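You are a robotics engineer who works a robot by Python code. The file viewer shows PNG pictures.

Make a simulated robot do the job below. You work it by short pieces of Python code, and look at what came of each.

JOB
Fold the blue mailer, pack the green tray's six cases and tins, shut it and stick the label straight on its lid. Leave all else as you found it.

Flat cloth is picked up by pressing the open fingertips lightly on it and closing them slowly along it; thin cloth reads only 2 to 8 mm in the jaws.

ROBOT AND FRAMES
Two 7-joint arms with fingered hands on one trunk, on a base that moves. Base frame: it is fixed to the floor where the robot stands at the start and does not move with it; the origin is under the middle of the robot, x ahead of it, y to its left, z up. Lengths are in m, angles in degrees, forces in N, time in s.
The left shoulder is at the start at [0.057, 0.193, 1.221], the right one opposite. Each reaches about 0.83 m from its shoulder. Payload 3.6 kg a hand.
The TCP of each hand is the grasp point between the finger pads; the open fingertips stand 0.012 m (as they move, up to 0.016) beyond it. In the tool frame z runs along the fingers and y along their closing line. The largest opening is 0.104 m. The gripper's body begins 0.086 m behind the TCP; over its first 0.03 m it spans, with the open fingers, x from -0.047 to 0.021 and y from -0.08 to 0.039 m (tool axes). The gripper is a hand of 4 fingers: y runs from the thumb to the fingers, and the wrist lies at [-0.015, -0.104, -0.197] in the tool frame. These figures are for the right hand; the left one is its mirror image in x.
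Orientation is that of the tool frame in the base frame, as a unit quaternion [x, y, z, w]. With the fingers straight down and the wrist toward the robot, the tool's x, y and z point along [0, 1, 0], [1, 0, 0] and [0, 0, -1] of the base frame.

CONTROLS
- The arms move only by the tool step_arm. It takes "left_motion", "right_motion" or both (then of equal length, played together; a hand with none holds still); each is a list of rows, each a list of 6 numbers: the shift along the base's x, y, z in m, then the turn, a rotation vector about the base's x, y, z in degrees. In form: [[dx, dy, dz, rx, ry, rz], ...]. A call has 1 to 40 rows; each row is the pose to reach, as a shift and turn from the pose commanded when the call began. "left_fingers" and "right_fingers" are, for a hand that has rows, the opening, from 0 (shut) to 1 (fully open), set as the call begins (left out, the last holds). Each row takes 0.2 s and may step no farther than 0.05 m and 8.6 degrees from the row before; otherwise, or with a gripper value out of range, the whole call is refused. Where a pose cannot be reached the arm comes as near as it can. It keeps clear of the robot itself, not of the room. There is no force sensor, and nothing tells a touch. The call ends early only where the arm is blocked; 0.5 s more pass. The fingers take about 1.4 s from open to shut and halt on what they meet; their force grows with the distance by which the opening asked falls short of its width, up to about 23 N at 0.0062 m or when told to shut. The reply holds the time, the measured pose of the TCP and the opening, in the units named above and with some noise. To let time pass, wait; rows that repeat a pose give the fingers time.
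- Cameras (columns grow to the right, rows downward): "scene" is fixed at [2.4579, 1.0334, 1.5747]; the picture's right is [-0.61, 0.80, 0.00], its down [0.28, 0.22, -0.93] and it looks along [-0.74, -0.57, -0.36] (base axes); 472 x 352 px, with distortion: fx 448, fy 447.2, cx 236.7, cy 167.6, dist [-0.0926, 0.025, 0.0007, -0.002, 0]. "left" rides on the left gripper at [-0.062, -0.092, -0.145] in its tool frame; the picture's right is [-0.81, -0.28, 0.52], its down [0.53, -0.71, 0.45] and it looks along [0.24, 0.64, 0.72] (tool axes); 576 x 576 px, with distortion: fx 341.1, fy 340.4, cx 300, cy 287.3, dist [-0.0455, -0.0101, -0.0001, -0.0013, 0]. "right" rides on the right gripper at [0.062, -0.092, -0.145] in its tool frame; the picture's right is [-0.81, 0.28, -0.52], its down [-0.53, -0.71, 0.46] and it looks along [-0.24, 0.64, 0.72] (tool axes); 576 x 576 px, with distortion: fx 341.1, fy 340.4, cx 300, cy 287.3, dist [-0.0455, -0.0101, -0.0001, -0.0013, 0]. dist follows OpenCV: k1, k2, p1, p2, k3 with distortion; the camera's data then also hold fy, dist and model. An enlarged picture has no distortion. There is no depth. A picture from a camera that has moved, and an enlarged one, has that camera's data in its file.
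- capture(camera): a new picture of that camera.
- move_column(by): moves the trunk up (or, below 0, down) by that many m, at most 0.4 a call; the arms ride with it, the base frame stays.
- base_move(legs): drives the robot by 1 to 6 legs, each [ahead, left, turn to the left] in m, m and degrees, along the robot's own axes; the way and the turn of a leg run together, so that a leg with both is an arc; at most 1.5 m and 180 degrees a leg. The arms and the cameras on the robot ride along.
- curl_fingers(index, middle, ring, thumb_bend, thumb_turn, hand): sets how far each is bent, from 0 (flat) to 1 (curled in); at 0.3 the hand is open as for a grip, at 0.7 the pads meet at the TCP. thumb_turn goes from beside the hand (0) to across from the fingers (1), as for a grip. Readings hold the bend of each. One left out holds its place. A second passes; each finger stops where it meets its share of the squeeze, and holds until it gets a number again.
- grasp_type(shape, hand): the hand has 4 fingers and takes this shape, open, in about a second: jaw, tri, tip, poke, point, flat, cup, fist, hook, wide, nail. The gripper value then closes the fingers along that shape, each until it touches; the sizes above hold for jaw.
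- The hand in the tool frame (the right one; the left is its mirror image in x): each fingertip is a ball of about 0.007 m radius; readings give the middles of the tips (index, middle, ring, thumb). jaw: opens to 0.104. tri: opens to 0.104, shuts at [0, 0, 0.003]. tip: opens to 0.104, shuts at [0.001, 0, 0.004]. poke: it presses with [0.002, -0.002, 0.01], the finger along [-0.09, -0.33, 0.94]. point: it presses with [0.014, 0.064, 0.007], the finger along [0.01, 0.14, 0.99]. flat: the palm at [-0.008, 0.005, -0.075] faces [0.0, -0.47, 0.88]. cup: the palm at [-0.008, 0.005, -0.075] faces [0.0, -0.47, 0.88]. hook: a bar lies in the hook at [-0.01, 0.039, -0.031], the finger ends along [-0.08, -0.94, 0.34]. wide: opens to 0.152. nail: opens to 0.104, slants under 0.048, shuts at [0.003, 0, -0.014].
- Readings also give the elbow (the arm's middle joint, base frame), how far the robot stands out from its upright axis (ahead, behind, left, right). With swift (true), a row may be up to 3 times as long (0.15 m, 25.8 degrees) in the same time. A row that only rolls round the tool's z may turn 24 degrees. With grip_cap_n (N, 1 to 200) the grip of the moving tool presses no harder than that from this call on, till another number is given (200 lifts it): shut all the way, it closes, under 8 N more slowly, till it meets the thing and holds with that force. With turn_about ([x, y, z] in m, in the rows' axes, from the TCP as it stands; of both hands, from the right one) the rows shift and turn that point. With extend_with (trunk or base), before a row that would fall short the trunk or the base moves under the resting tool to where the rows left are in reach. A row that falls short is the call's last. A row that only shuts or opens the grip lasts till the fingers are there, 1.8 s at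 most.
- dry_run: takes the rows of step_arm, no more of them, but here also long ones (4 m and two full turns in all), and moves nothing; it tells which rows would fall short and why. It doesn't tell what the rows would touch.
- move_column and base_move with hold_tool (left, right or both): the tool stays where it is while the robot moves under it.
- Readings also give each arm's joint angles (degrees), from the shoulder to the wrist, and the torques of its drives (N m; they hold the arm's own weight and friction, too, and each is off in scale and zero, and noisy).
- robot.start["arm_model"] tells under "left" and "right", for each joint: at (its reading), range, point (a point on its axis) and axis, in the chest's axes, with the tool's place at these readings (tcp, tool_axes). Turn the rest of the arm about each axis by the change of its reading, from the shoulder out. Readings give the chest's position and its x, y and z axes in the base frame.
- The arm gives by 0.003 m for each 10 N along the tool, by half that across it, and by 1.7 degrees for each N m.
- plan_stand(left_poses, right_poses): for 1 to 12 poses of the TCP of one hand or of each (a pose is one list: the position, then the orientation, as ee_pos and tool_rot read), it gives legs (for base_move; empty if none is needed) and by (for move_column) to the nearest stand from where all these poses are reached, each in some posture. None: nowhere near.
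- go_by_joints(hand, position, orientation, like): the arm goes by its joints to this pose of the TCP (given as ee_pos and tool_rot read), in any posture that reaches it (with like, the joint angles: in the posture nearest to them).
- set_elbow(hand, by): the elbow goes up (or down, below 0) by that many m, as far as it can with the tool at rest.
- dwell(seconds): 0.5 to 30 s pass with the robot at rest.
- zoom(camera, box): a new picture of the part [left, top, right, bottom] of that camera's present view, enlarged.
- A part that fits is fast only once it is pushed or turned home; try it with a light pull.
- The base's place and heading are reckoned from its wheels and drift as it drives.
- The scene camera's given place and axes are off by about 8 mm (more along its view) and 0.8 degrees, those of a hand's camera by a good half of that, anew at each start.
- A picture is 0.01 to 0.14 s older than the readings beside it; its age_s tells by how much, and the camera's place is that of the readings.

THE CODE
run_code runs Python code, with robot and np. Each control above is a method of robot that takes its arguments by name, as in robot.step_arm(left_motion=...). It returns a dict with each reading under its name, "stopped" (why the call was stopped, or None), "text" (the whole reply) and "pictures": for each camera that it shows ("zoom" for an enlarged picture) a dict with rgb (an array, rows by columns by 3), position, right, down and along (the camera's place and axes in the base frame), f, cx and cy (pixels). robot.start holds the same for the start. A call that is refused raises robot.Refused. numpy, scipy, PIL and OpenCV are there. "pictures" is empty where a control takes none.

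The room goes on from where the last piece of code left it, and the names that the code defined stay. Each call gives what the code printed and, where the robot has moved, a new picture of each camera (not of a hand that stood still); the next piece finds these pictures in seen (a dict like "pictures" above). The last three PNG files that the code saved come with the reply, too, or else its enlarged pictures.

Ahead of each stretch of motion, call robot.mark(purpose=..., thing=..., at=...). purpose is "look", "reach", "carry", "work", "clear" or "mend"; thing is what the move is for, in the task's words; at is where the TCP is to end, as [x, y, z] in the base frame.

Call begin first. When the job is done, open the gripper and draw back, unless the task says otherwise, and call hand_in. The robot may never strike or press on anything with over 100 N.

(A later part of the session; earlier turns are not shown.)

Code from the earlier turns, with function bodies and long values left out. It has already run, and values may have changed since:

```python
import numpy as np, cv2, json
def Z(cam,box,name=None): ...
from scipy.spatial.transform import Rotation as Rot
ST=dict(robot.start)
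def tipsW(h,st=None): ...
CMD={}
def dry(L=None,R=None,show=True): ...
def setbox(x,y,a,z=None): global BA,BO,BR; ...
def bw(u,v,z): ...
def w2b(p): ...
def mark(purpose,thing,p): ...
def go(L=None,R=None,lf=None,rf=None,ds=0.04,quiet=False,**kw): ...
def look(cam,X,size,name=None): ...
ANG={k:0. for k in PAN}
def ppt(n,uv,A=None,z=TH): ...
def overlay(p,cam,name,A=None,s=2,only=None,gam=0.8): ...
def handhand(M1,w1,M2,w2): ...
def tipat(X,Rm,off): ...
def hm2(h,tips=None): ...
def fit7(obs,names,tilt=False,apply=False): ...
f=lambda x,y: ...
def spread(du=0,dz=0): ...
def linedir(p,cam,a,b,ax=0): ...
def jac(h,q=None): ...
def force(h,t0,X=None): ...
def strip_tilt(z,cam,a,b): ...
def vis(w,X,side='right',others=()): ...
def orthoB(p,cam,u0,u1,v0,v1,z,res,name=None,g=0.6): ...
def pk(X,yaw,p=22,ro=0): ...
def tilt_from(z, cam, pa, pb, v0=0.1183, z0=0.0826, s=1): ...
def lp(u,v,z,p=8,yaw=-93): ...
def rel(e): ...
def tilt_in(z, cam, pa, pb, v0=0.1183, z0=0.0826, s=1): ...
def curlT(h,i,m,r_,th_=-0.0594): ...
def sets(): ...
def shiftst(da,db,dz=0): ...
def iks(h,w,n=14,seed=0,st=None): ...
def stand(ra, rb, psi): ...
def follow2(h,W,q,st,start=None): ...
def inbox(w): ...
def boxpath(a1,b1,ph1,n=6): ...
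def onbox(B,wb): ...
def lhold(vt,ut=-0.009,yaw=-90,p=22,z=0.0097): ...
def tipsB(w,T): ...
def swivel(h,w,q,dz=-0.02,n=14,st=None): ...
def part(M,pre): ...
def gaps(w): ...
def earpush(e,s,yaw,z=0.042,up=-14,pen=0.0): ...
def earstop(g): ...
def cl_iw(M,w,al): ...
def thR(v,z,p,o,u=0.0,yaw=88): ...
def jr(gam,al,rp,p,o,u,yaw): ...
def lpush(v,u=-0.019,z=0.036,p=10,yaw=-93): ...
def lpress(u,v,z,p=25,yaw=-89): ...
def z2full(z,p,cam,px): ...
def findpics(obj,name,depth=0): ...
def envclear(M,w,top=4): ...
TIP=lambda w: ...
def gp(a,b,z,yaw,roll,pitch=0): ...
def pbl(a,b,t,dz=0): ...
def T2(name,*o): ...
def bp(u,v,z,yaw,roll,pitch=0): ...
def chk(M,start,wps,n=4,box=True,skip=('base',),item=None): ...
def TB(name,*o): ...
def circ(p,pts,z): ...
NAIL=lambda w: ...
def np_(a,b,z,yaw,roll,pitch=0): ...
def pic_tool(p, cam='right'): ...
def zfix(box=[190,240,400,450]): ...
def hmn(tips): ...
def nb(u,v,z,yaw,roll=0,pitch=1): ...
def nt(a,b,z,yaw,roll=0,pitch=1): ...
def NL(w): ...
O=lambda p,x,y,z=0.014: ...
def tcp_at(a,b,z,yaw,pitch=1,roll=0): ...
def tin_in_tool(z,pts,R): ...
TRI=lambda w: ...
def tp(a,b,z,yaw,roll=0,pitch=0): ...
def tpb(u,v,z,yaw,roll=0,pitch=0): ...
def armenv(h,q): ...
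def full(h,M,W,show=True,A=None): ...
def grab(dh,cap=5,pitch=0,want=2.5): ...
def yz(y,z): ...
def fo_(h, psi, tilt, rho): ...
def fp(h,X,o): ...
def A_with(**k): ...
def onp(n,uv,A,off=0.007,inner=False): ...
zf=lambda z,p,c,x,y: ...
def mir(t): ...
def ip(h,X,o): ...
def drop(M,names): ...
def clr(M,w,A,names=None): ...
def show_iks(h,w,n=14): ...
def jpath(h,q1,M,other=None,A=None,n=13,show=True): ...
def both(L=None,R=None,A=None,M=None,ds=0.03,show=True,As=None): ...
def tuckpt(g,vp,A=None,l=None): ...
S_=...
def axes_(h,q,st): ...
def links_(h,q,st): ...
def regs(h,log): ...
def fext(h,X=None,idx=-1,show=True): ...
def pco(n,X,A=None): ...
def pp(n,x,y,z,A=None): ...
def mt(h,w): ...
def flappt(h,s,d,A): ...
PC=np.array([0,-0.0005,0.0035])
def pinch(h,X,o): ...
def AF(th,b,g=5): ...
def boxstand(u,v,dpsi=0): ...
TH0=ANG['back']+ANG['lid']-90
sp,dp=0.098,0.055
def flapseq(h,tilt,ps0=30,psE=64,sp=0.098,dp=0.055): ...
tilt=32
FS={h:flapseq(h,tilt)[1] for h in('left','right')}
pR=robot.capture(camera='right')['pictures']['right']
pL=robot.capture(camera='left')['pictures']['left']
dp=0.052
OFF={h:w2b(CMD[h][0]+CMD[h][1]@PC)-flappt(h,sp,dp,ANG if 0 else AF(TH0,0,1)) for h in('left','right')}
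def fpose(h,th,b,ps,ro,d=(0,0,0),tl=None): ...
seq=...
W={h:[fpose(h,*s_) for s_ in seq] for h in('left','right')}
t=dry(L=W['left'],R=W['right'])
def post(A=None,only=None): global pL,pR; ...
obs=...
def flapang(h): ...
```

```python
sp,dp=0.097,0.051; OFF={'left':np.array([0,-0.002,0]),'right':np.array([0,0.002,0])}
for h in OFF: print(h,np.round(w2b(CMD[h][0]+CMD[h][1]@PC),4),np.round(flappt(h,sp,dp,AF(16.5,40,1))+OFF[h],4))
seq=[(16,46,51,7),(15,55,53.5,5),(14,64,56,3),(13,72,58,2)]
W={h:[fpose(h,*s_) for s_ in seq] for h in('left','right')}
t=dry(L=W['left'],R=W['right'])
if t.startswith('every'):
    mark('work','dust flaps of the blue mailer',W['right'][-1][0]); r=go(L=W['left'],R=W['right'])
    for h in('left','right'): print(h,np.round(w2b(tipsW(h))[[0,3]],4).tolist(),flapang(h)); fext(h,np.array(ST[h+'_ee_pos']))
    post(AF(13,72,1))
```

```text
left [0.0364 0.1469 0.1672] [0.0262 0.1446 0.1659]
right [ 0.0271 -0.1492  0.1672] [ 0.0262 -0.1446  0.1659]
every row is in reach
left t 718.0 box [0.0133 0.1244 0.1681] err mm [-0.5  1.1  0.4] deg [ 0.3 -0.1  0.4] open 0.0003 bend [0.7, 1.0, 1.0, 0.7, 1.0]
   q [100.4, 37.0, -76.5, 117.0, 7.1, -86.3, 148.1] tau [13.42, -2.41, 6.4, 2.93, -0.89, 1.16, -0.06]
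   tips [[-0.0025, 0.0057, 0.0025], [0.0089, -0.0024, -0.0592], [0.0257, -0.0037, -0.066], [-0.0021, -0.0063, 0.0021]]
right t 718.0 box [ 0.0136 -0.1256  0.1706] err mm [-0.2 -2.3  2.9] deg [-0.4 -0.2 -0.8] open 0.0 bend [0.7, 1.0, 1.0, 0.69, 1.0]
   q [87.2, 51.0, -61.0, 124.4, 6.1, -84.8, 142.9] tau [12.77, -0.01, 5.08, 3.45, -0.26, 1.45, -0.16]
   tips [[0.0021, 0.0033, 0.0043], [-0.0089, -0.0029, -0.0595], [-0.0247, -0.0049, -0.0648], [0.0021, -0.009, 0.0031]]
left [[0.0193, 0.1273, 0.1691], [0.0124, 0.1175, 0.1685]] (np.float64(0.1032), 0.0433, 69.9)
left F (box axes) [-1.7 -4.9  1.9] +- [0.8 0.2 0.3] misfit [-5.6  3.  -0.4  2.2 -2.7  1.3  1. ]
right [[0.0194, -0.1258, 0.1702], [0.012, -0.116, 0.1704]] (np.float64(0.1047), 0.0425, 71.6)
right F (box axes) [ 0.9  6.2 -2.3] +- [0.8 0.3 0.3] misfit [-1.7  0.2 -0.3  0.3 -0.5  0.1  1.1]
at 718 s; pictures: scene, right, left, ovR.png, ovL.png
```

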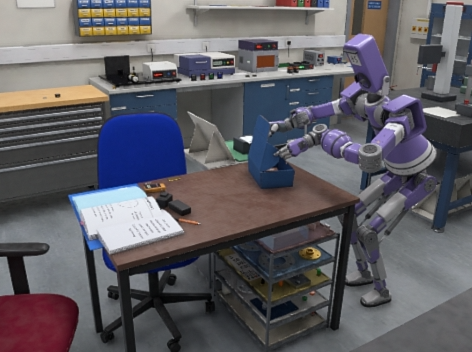

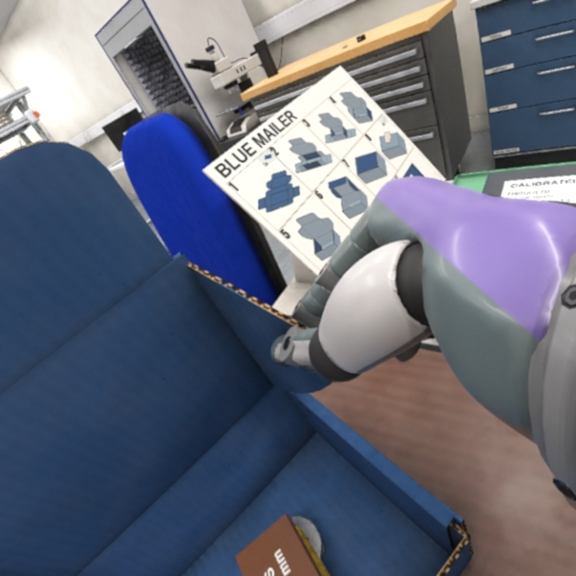

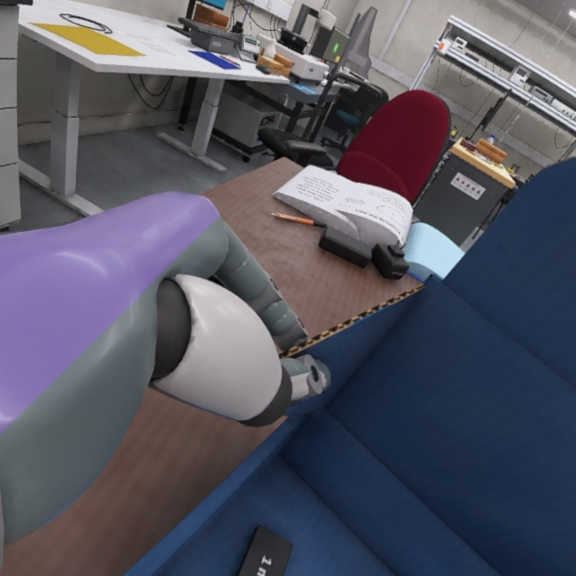

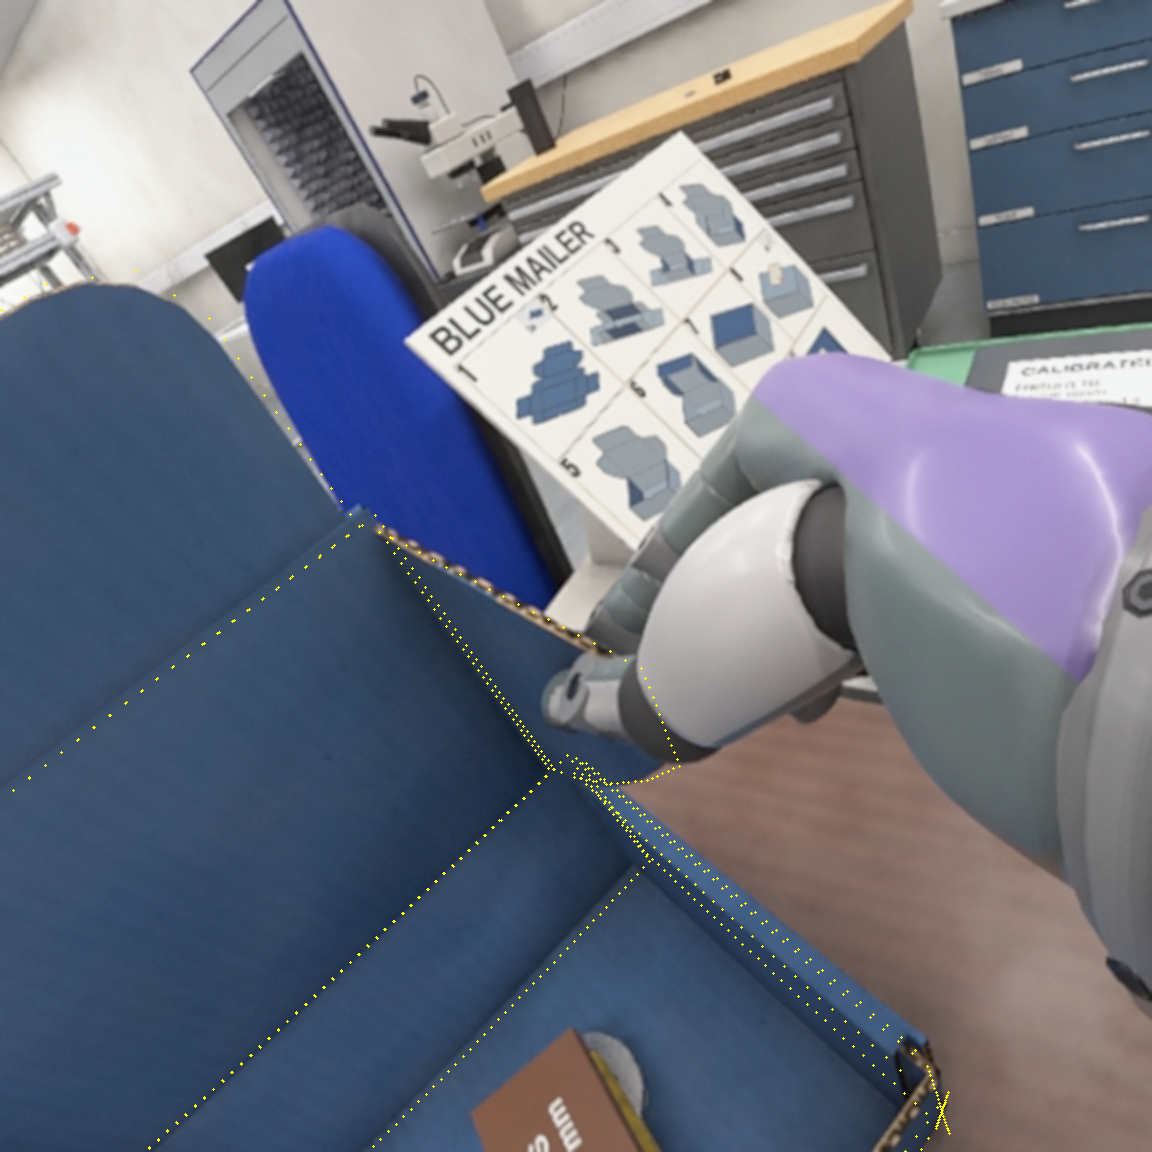

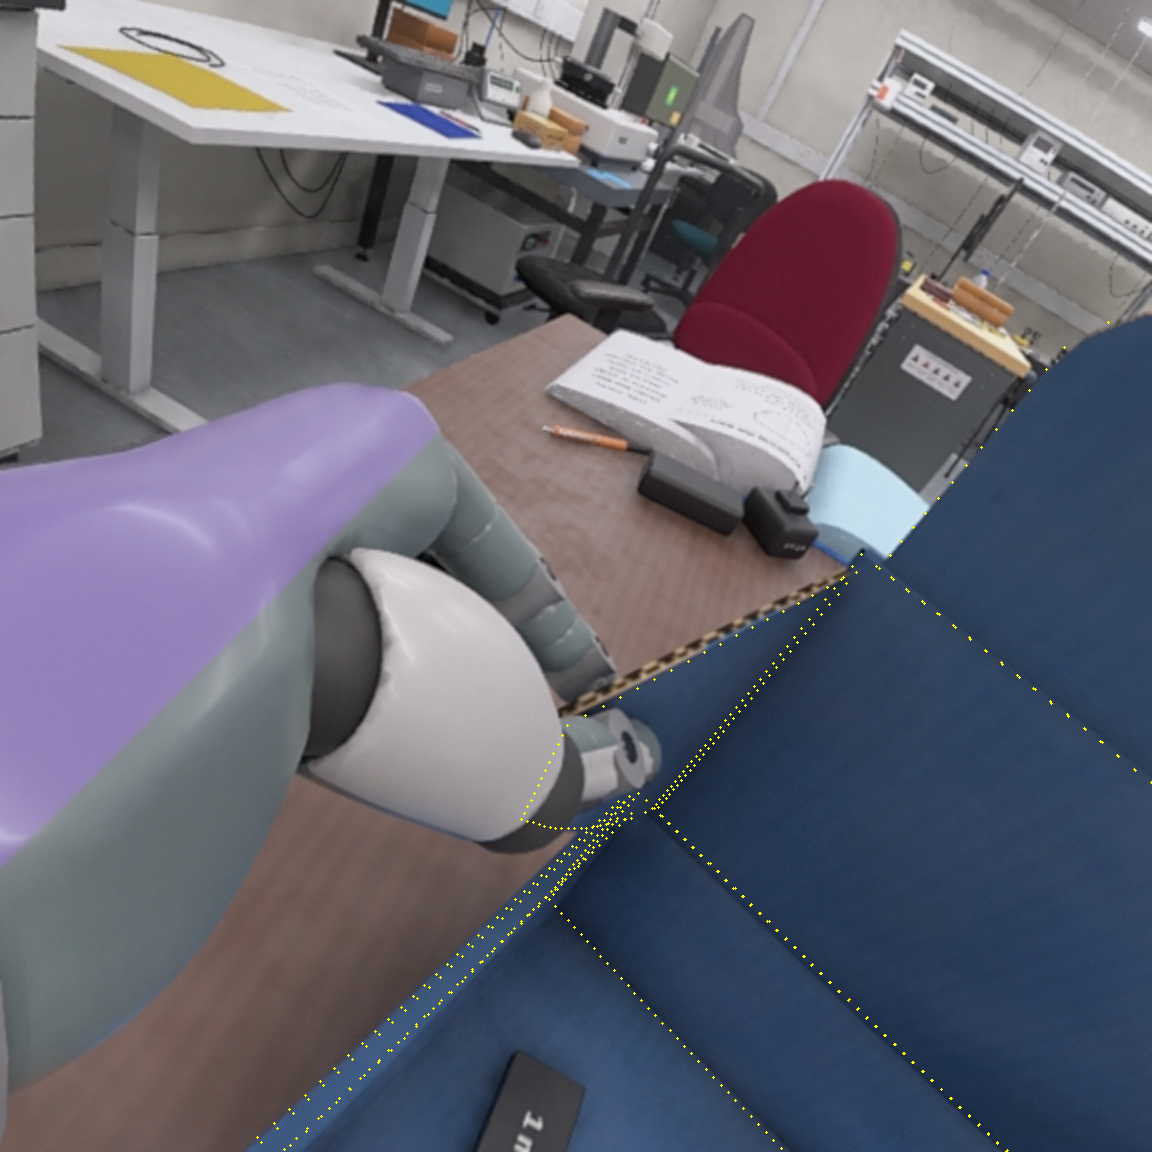

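```python
seq=[(12.5,81,60.5,0),(12,90,63,-2),(12,98,65,-3)]
W={h:[fpose(h,*s_) for s_ in seq] for h in('left','right')}
print(handhand(hm2('left'),W['left'][-1],hm2('right'),W['right'][-1]))
t=dry(L=W['left'],R=W['right'])
if t.startswith('every'):
    mark('work','dust flaps of the blue mailer',W['right'][-1][0]); r=go(L=W['left'],R=W['right'])
    ANG.update(AF(12,98,1))
    for h in('left','right'): print(h,np.round(w2b(tipsW(h))[[0,3]],4).tolist(),flapang(h)); fext(h,np.array(ST[h+'_ee_pos']))
    post()
```

```text
(46, 'wrist', 'wrist')
every row is in reach
left t 719.1 box [0.0137 0.1058 0.1687] err mm [0.7 5.7 0.2] deg [ 0.6 -0.2  1.5] open 0.0013 bend [0.7, 1.0, 1.0, 0.7, 1.0]
   q [100.4, 27.2, -75.4, 112.5, 6.7, -100.3, 154.0] tau [12.53, -6.79, 5.39, 4.46, -0.26, 2.56, -0.15]
   tips [[-0.0007, 0.0071, 0.0041], [0.0089, -0.0024, -0.0592], [0.0257, -0.0037, -0.066], [-0.0027, -0.0058, 0.0022]]
right t 719.1 box [ 0.0119 -0.1065  0.1712] err mm [-1.1 -6.4  2.7] deg [-0.3 -0.3 -1.6] open 0.0 bend [0.68, 1.0, 1.0, 0.69, 1.0]
   q [88.4, 40.4, -60.9, 121.6, 3.1, -100.7, 147.7] tau [13.47, -4.1, 3.65, 5.18, 0.48, 2.93, -0.2]
   tips [[0.0009, 0.0054, 0.0039], [-0.0089, -0.0029, -0.0595], [-0.0247, -0.0049, -0.0648], [0.0031, -0.0083, 0.003]]
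left [[0.0199, 0.1109, 0.1669], [0.0147, 0.0993, 0.17]] (np.float64(0.0984), 0.0485, 92.8)
left F (box axes) [ -0.5 -12.    0.4] +- [0.7 0.2 0.3] misfit [-3.   2.  -1.5  2.1 -2.1  0.7 -0.3]
right [[0.0174, -0.11, 0.1697], [0.0127, -0.0973, 0.1726]] (np.float64(0.1015), 0.0502, 94.4)
right F (box axes) [ 1.8 13.3 -2.9] +- [0.7 0.2 0.3] misfit [-1.3 -1.9 -0.1 -0.3 -1.1 -0.4 -0.7]
at 719 s; pictures: scene, right, left, ovR.png, ovL.png
```

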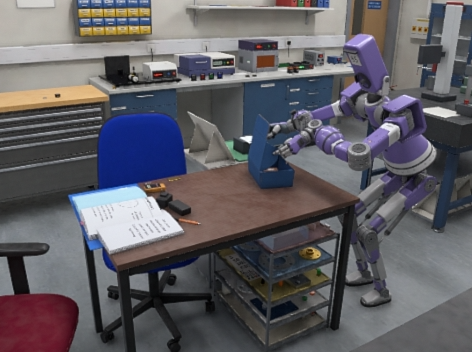

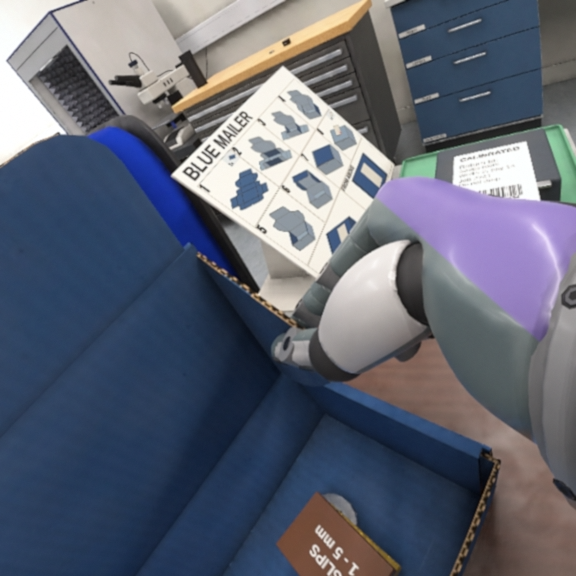

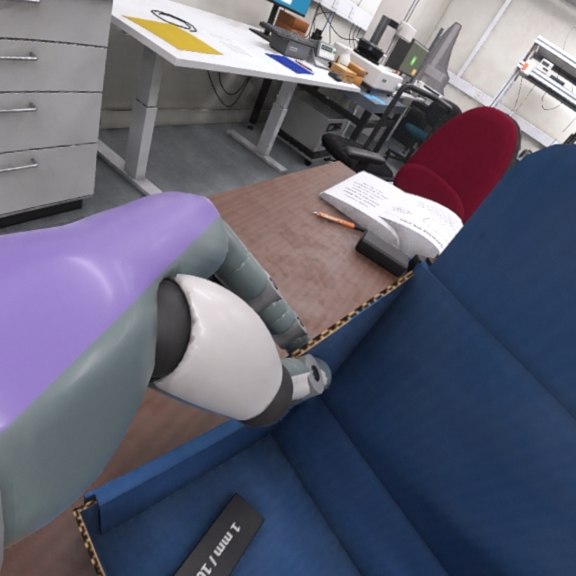

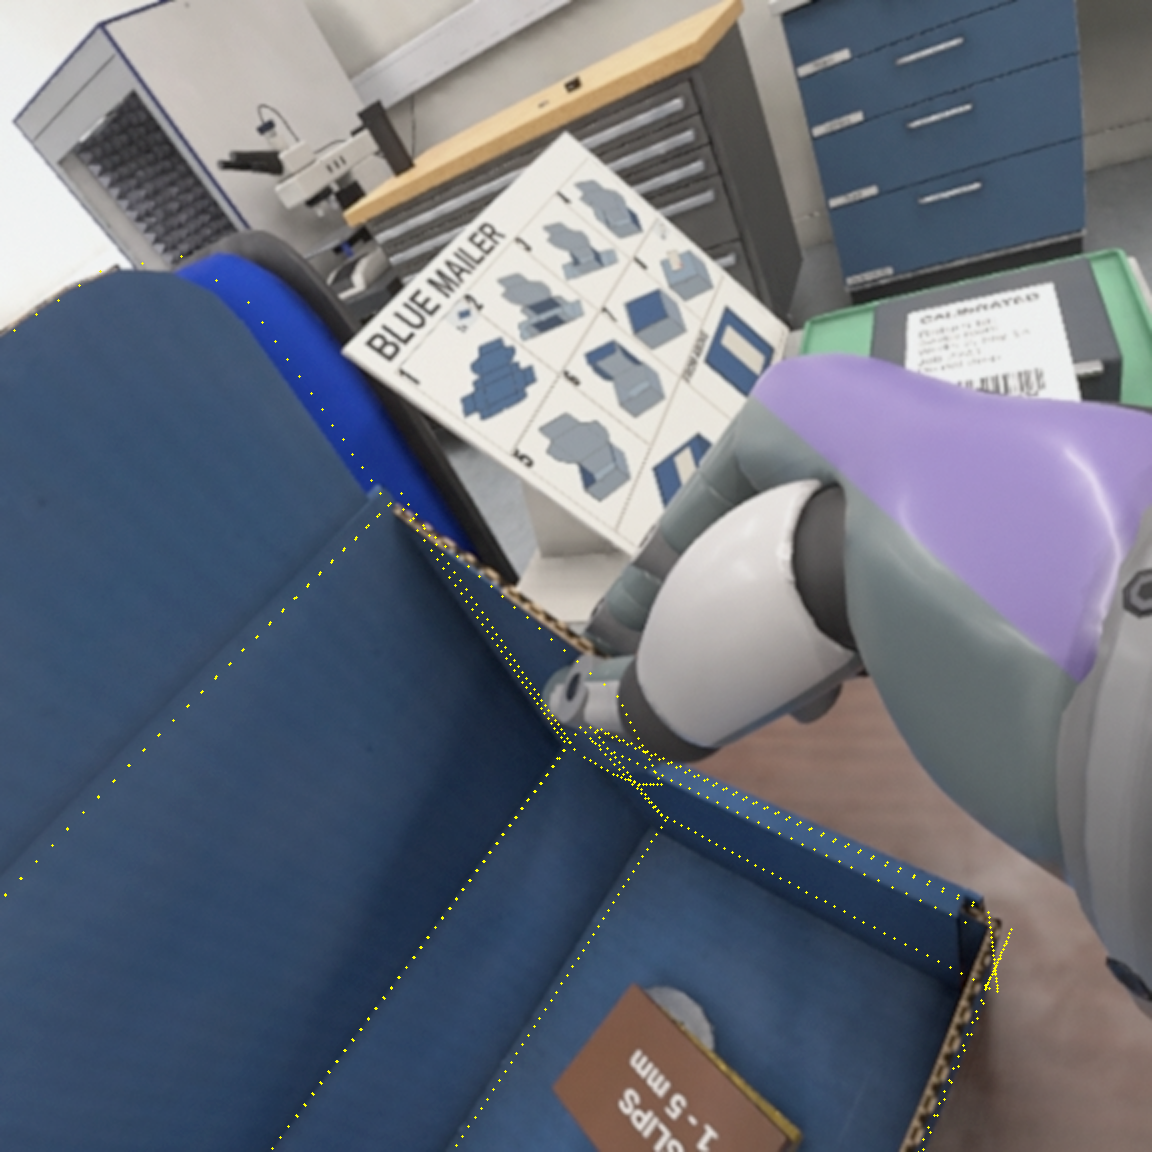

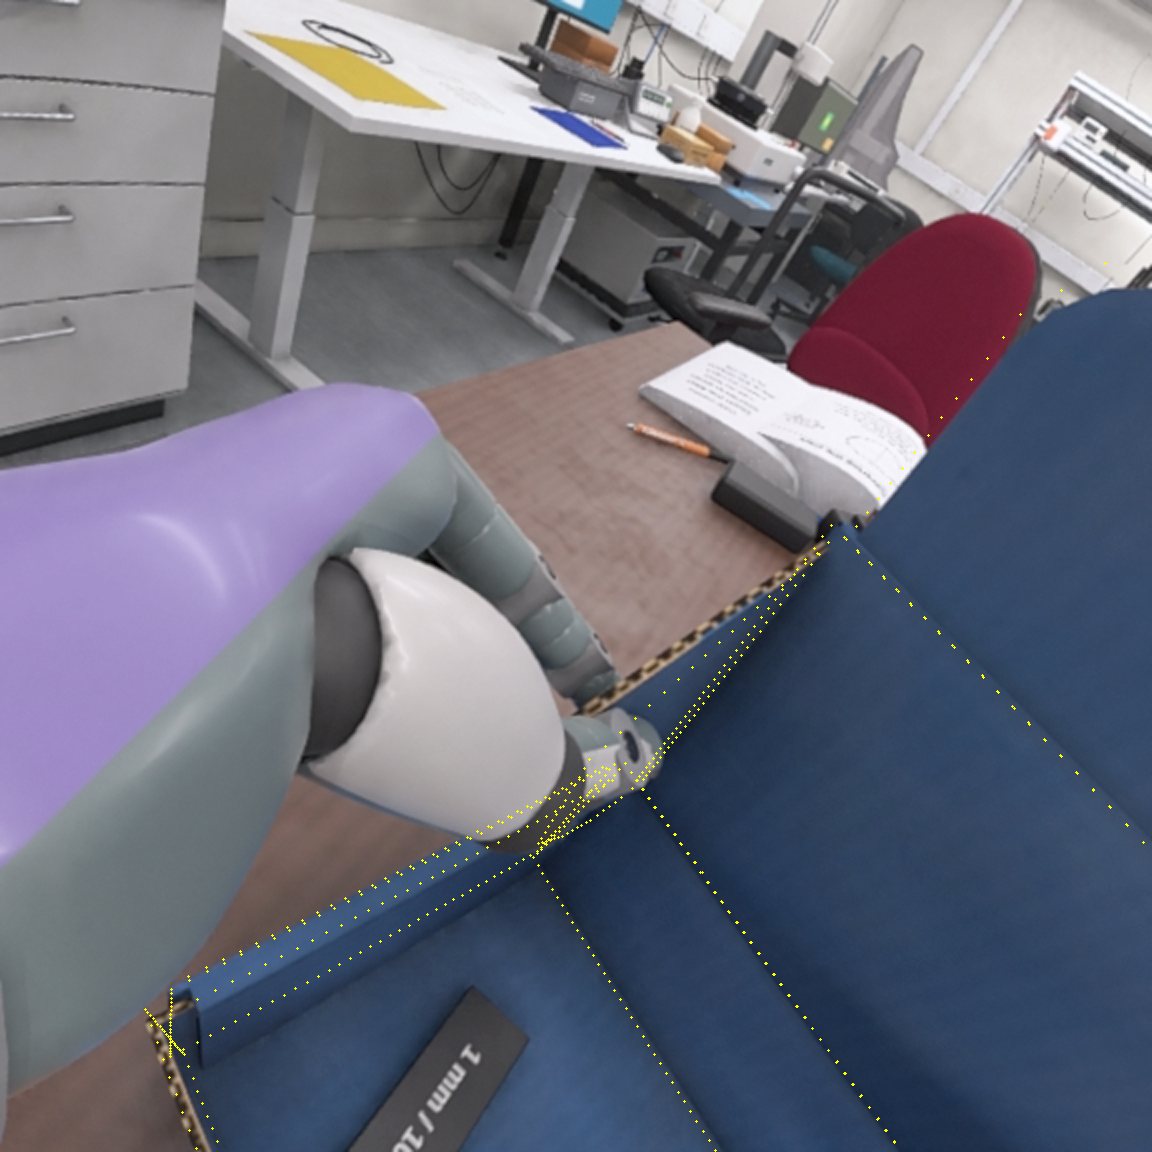

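```python
sp,dp=0.098,0.050
seq=[(18,98.5,65,-3),(25,98.5,65,-3),(32,98.5,65,-3)]
W={h:[fpose(h,*s_) for s_ in seq] for h in('left','right')}
t=dry(L=W['left'],R=W['right'])
if t.startswith('every'):
    mark('work','lid of the blue mailer',W['right'][-1][0]); r=go(L=W['left'],R=W['right'])
    ANG.update(AF(32,93,1))
    for h in('left','right'): print(h,np.round(w2b(tipsW(h))[[0,3]],4).tolist(),flapang(h)); fext(h,np.array(ST[h+'_ee_pos']))
    post()
```

```text
every row is in reach
left t 720.1 box [-0.0098  0.1045  0.1442] err mm [1.4 4.7 3.2] deg [ 0.6 -0.9  1.5] open 0.0008 bend [0.7, 1.0, 1.0, 0.71, 1.0]
   q [93.7, 27.5, -73.9, 116.6, -0.1, -102.4, 153.4] tau [10.1, -4.64, 4.19, 5.37, 0.53, 1.91, -0.28]
   tips [[-0.0007, 0.0071, 0.0041], [0.0089, -0.0024, -0.0592], [0.0257, -0.0037, -0.066], [-0.0014, -0.0076, 0.0038]]
right t 720.1 box [-0.0108 -0.1037  0.146 ] err mm [ 0.4 -3.8  5. ] deg [-0.1 -1.1 -1.7] open 0.0 bend [0.67, 1.0, 1.0, 0.68, 1.0]
   q [85.4, 41.7, -64.3, 125.3, -0.9, -101.8, 151.7] tau [10.66, -1.98, 3.43, 4.64, 0.98, 2.37, -0.39]
   tips [[0.001, 0.0044, 0.005], [-0.0089, -0.0029, -0.0595], [-0.0247, -0.0049, -0.0648], [0.0004, -0.0092, 0.0022]]
left [[-0.0036, 0.1096, 0.1425], [-0.009, 0.096, 0.1436]] (np.float64(0.1), 0.0456, 95.9)
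left F (box axes) [ -5.2 -10.1  -1.6] +- [0.7 0.2 0.3] misfit [-4.2 -2.3 -4.6 -0.3 -3.7 -0.3  1.4]
right [[-0.0048, -0.1059, 0.1441], [-0.0123, -0.0943, 0.1455]] (np.float64(0.1027), 0.0469, 99.1)
right F (box axes) [ 0.4 11.1 -5.6] +- [0.7 0.2 0.3] misfit [ 0.1 -4.7 -5.5 -1.2 -4.3 -1.6  2.4]
at 720 s; pictures: scene, right, left, ovR.png, ovL.png
```

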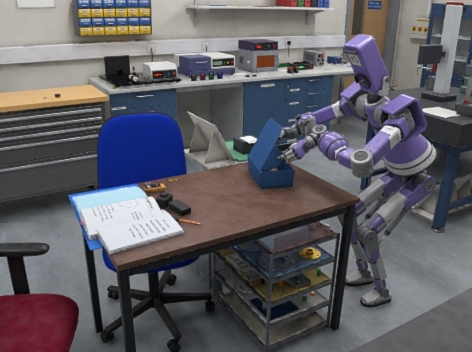

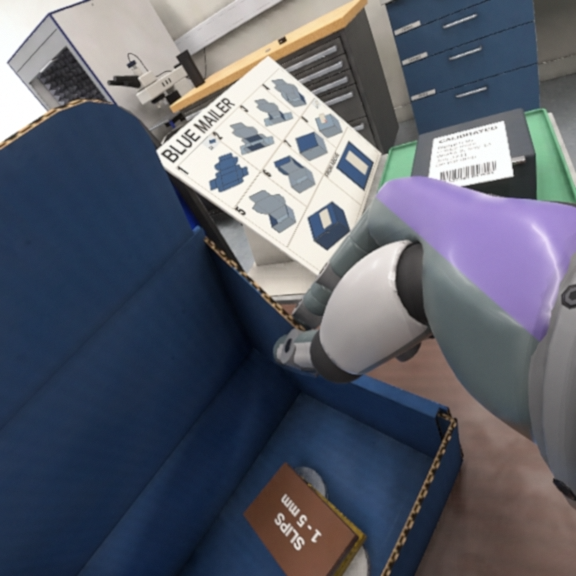

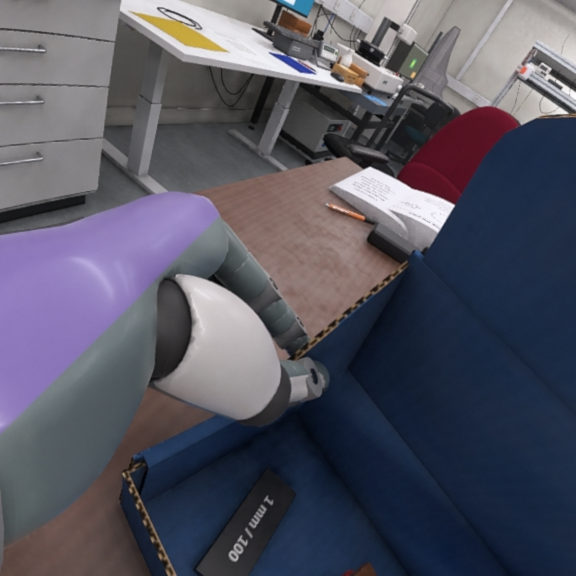

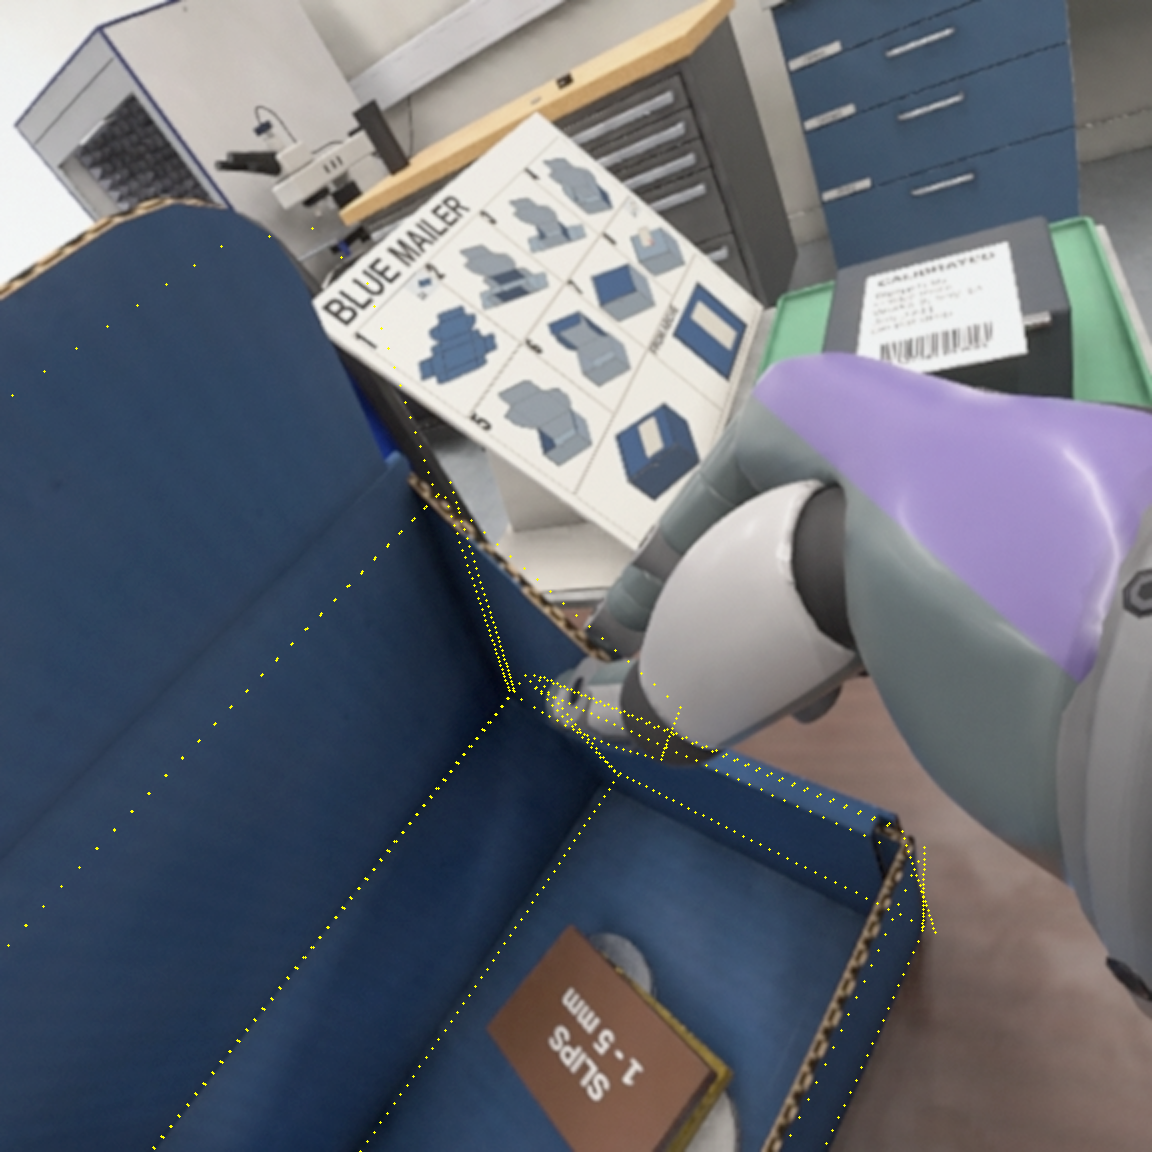

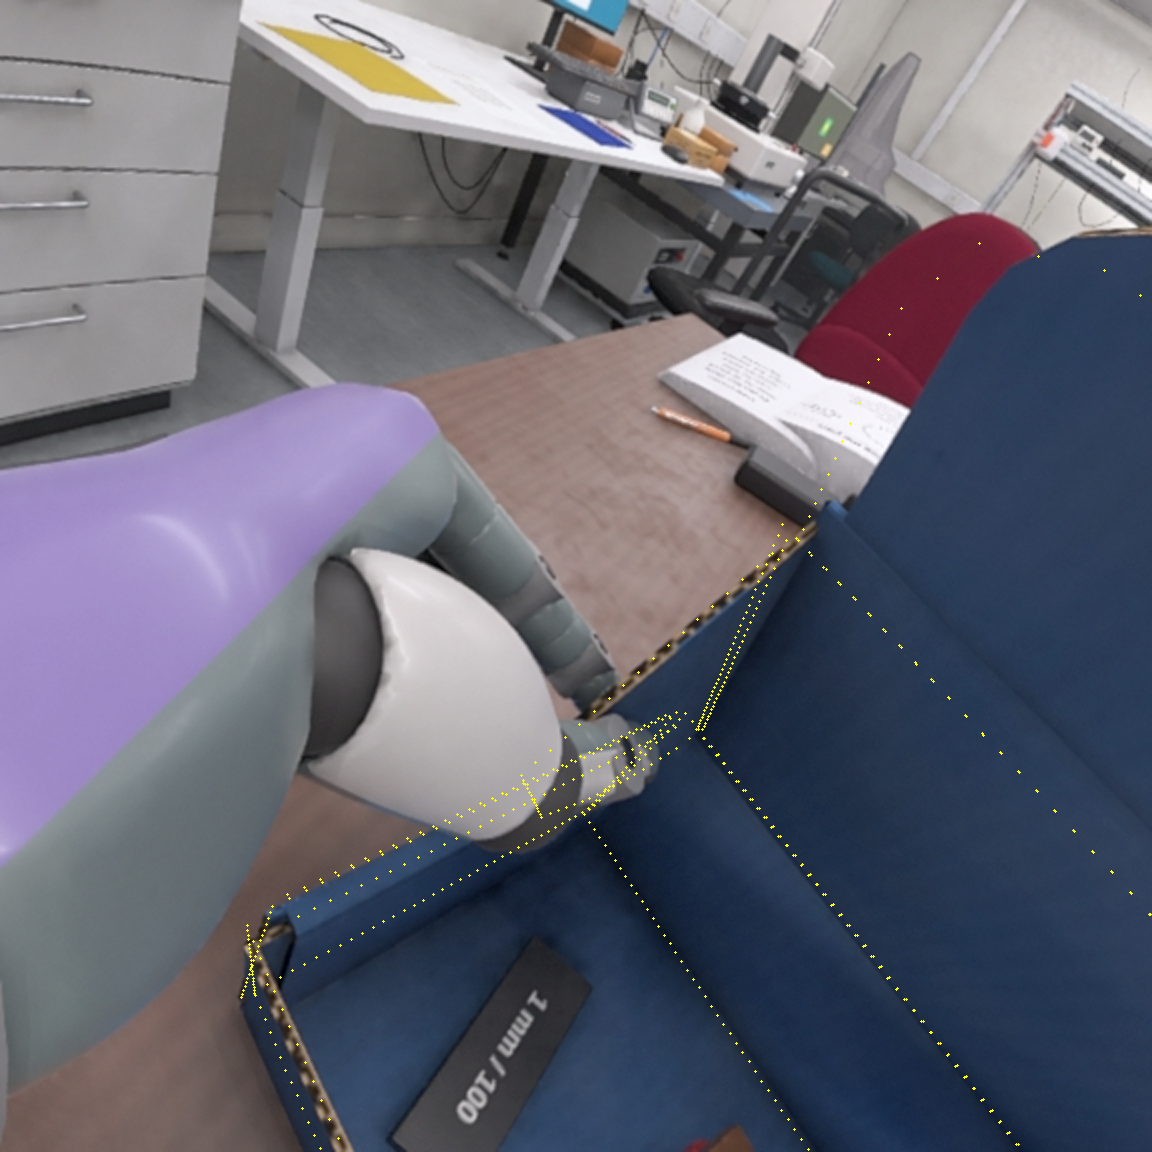

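```python
obs=[(pR,'right','lid',(0.3065,-0.1075,0.003),f(398,454)),
(pR,'right','dfR',(0.301,-0.1085,0.003),f(412,482)),
(pR,'right','lid',(0.157,-0.1075,0.003),f(505,692)),
(pR,'right','base',(0.074,-0.110,0.003),f(603,786)),
(pR,'right','owR',(-0.078,-0.2005),f(897,817)),
(pR,'right','front',(-0.1577,-0.1153),f(910,838)),
(pR,'right','base',(-0.078,-0.1198,0),f(925,925)),
(pL,'left','lid',(0.3065,0.1075,0.003),f(835,503)),
(pL,'left','dfL',(0.301,0.1085,0.003),f(815,532)),
(pL,'left','lid',(0.157,0.1075,0.003),f(699,735)),
(pL,'left','base',(0.074,0.110,0.003),f(590,832)),
(pL,'left','owL',(-0.078,0.2005),f(266,912)),
(pL,'left','front',(-0.1577,0.1153),f(250,948)),
(pL,'left','base',(-0.078,0.1198,0),f(238,1010)),
]
x=fit7(obs,['lid','back','front'],tilt=True); x=fit7(obs,['lid','back','front'])
look('scene',bw(0.03,0.1,0.1),62,'sc.png'); Z('right',[230,300,400,470],'zr.png'); Z('left',[220,300,390,470],'zl.png')
```

```text
{'lid': 35.1, 'back': 80.8, 'front': 84.7} pose [ 2.6 -1.3  1.4 -0.8  0.1 -4. ] res [2, 4, -5, -1, 1, 0, 2, -1, 0, 1, 1, -1, 2, -5, -2, 3, 7, -3, -2, -2, -1, -3, 0, 6, 0, -1, 0, -3]
{'lid': 36.7, 'back': 81.2, 'front': 84.5} pose [ 0.7 -1.   1.2] res [4, 3, -3, -2, 0, -1, 2, -2, 0, -2, 1, -3, 4, -5, -5, 1, 4, -4, -1, -4, 0, -4, 1, 1, -1, -5, -2, -4]
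at 720 s; pictures: sc.png, zr.png, zl.png
```

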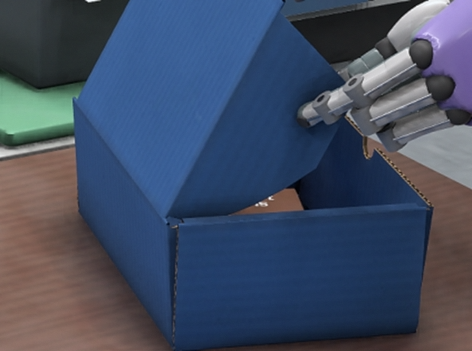

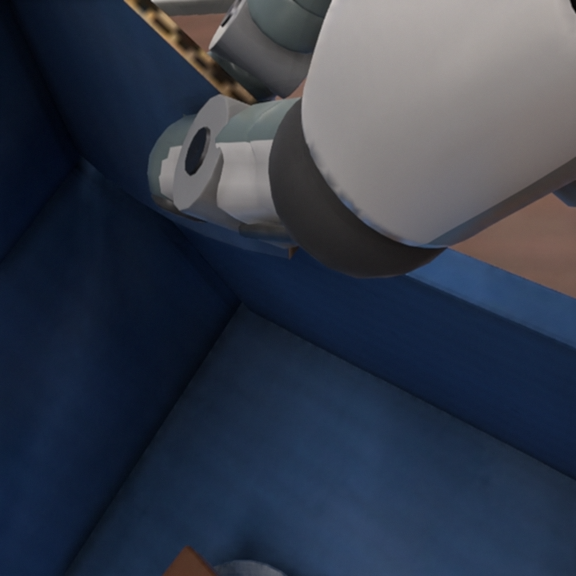

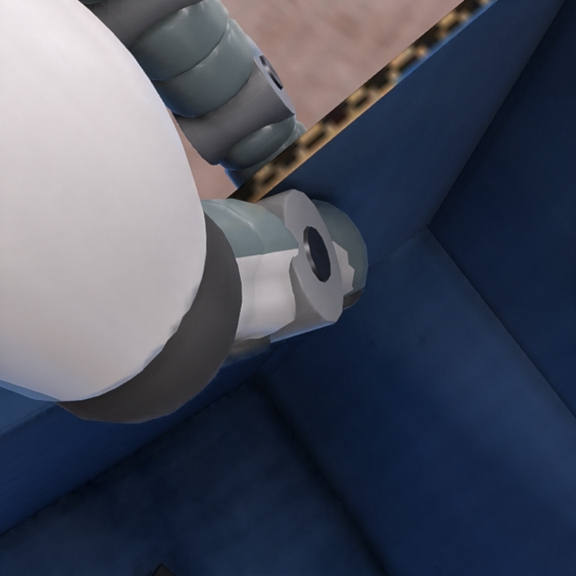

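```python
x=fit7(obs,['lid','back','front'],apply=True); print(flapang('left'),flapang('right'))
Hh=ppt('lid',(0.157,0),ANG,z=0.0015)[0]; print(Hh)
def arcW(h,degs,dtilt):
    w0=CMD[h]; Pc=w0[0]+w0[1]@PC; out=[]; ax=BR@np.array([0,-1.,0])
    for a in degs:
        X=bw(*Hh)+Rot.from_rotvec(ax*np.radians(a)).apply(Pc-bw(*Hh))
        out.append(tipat(X,Rot.from_rotvec(ax*np.radians(dtilt*a/degs[-1])).as_matrix()@w0[1],PC))
    return out
degs=[6,12,18,22]; W={h:arcW(h,degs,5) for h in('left','right')}
for h in W:
    Mc=drop(hm2(h),('indexT','index7','thumbT','thumb6')); print(h,[(np.round(w2b(w[0]+w[1]@PC),3).tolist(),clr(hm2(h),w,ANG,['stL','stR','owL','owR','front'])) for w in W[h]])
t=dry(L=W['left'],R=W['right'])
if t.startswith('every'):
    mark('work','lid of the blue mailer',W['right'][-1][0]); r=go(L=W['left'],R=W['right'])
    ANG['lid']+=22
    for h in('left','right'): print(h,np.round(w2b(tipsW(h))[[0,3]],4).tolist(),flapang(h)); fext(h,np.array(ST[h+'_ee_pos']))
    post()
```

```text
{'lid': 36.7, 'back': 81.2, 'front': 84.5} pose [ 0.7 -1.   1.2] res [4, 3, -3, -2, 0, -1, 2, -2, 0, -2, 1, -3, 4, -5, -5, 1, 4, -4, -1, -4, 0, -4, 1, 1, -1, -5, -2, -4]
table [0.231  0.2424 0.    ] -16.9
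(np.float64(0.0976), 0.0537, 93.8) (np.float64(0.1022), 0.0591, 98.4)
[0.0881 0.     0.0818]
left [([-0.013, 0.099, 0.129], (34.6, 'stL', 'ring5')), ([-0.017, 0.099, 0.118], (23.2, 'stL', 'ring5')), ([-0.02, 0.099, 0.107], (11.9, 'stL', 'ring5')), ([-0.022, 0.099, 0.099], (5.2, 'stL', 'ring5'))]
right [([-0.017, -0.097, 0.128], (33.7, 'stR', 'ring5')), ([-0.021, -0.097, 0.117], (21.6, 'stR', 'ring5')), ([-0.024, -0.097, 0.106], (9.3, 'stR', 'ring5')), ([-0.026, -0.097, 0.098], (1.4, 'stR', 'ring5'))]
every row is in reach
left t 721.4 box [-0.0252  0.1029  0.1045] err mm [-0.7  1.8  3.7] deg [ 0.2 -1.2  1.6] open 0.0015 bend [0.7, 1.0, 1.0, 0.69, 1.0]
   q [81.7, 27.4, -73.4, 116.6, -16.1, -98.2, 154.3] tau [8.77, -2.52, 3.91, 4.38, 0.38, 1.49, -0.29]
   tips [[-0.0014, 0.0056, 0.0037], [0.0089, -0.0024, -0.0592], [0.0257, -0.0037, -0.066], [-0.0012, -0.0074, 0.0022]]
right t 721.4 box [-0.0287 -0.103   0.1033] err mm [-0.3 -4.5  4. ] deg [-0.2 -1.  -1.2] open 0.0 bend [0.68, 1.0, 1.0, 0.68, 1.0]
   q [74.0, 41.8, -64.4, 124.7, -15.4, -95.8, 154.8] tau [9.88, -0.24, 3.58, 3.35, 0.55, 1.55, -0.34]
   tips [[0.0023, 0.0045, 0.0038], [-0.0089, -0.0029, -0.0595], [-0.0247, -0.0049, -0.0648], [0.0011, -0.0085, 0.0023]]
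left [[-0.0194, 0.1065, 0.1041], [-0.0258, 0.0951, 0.1046]] (np.float64(0.0992), 0.0545, 97.1)
left F (box axes) [ 0.4 -7.2 -4.2] +- [0.7 0.2 0.3] misfit [-3.1 -1.7 -6.1 -3.3 -4.1  0.2  0.5]
right [[-0.023, -0.1056, 0.1036], [-0.0294, -0.0941, 0.1033]] (np.float64(0.1014), 0.0576, 97.6)
right F (box axes) [ 5.1  6.8 -6.9] +- [0.7 0.2 0.3] misfit [-0.1 -0.8 -4.7 -2.2 -3.5 -0.1  2.3]
at 721 s; pictures: scene, right, left, ovR.png, ovL.png
```

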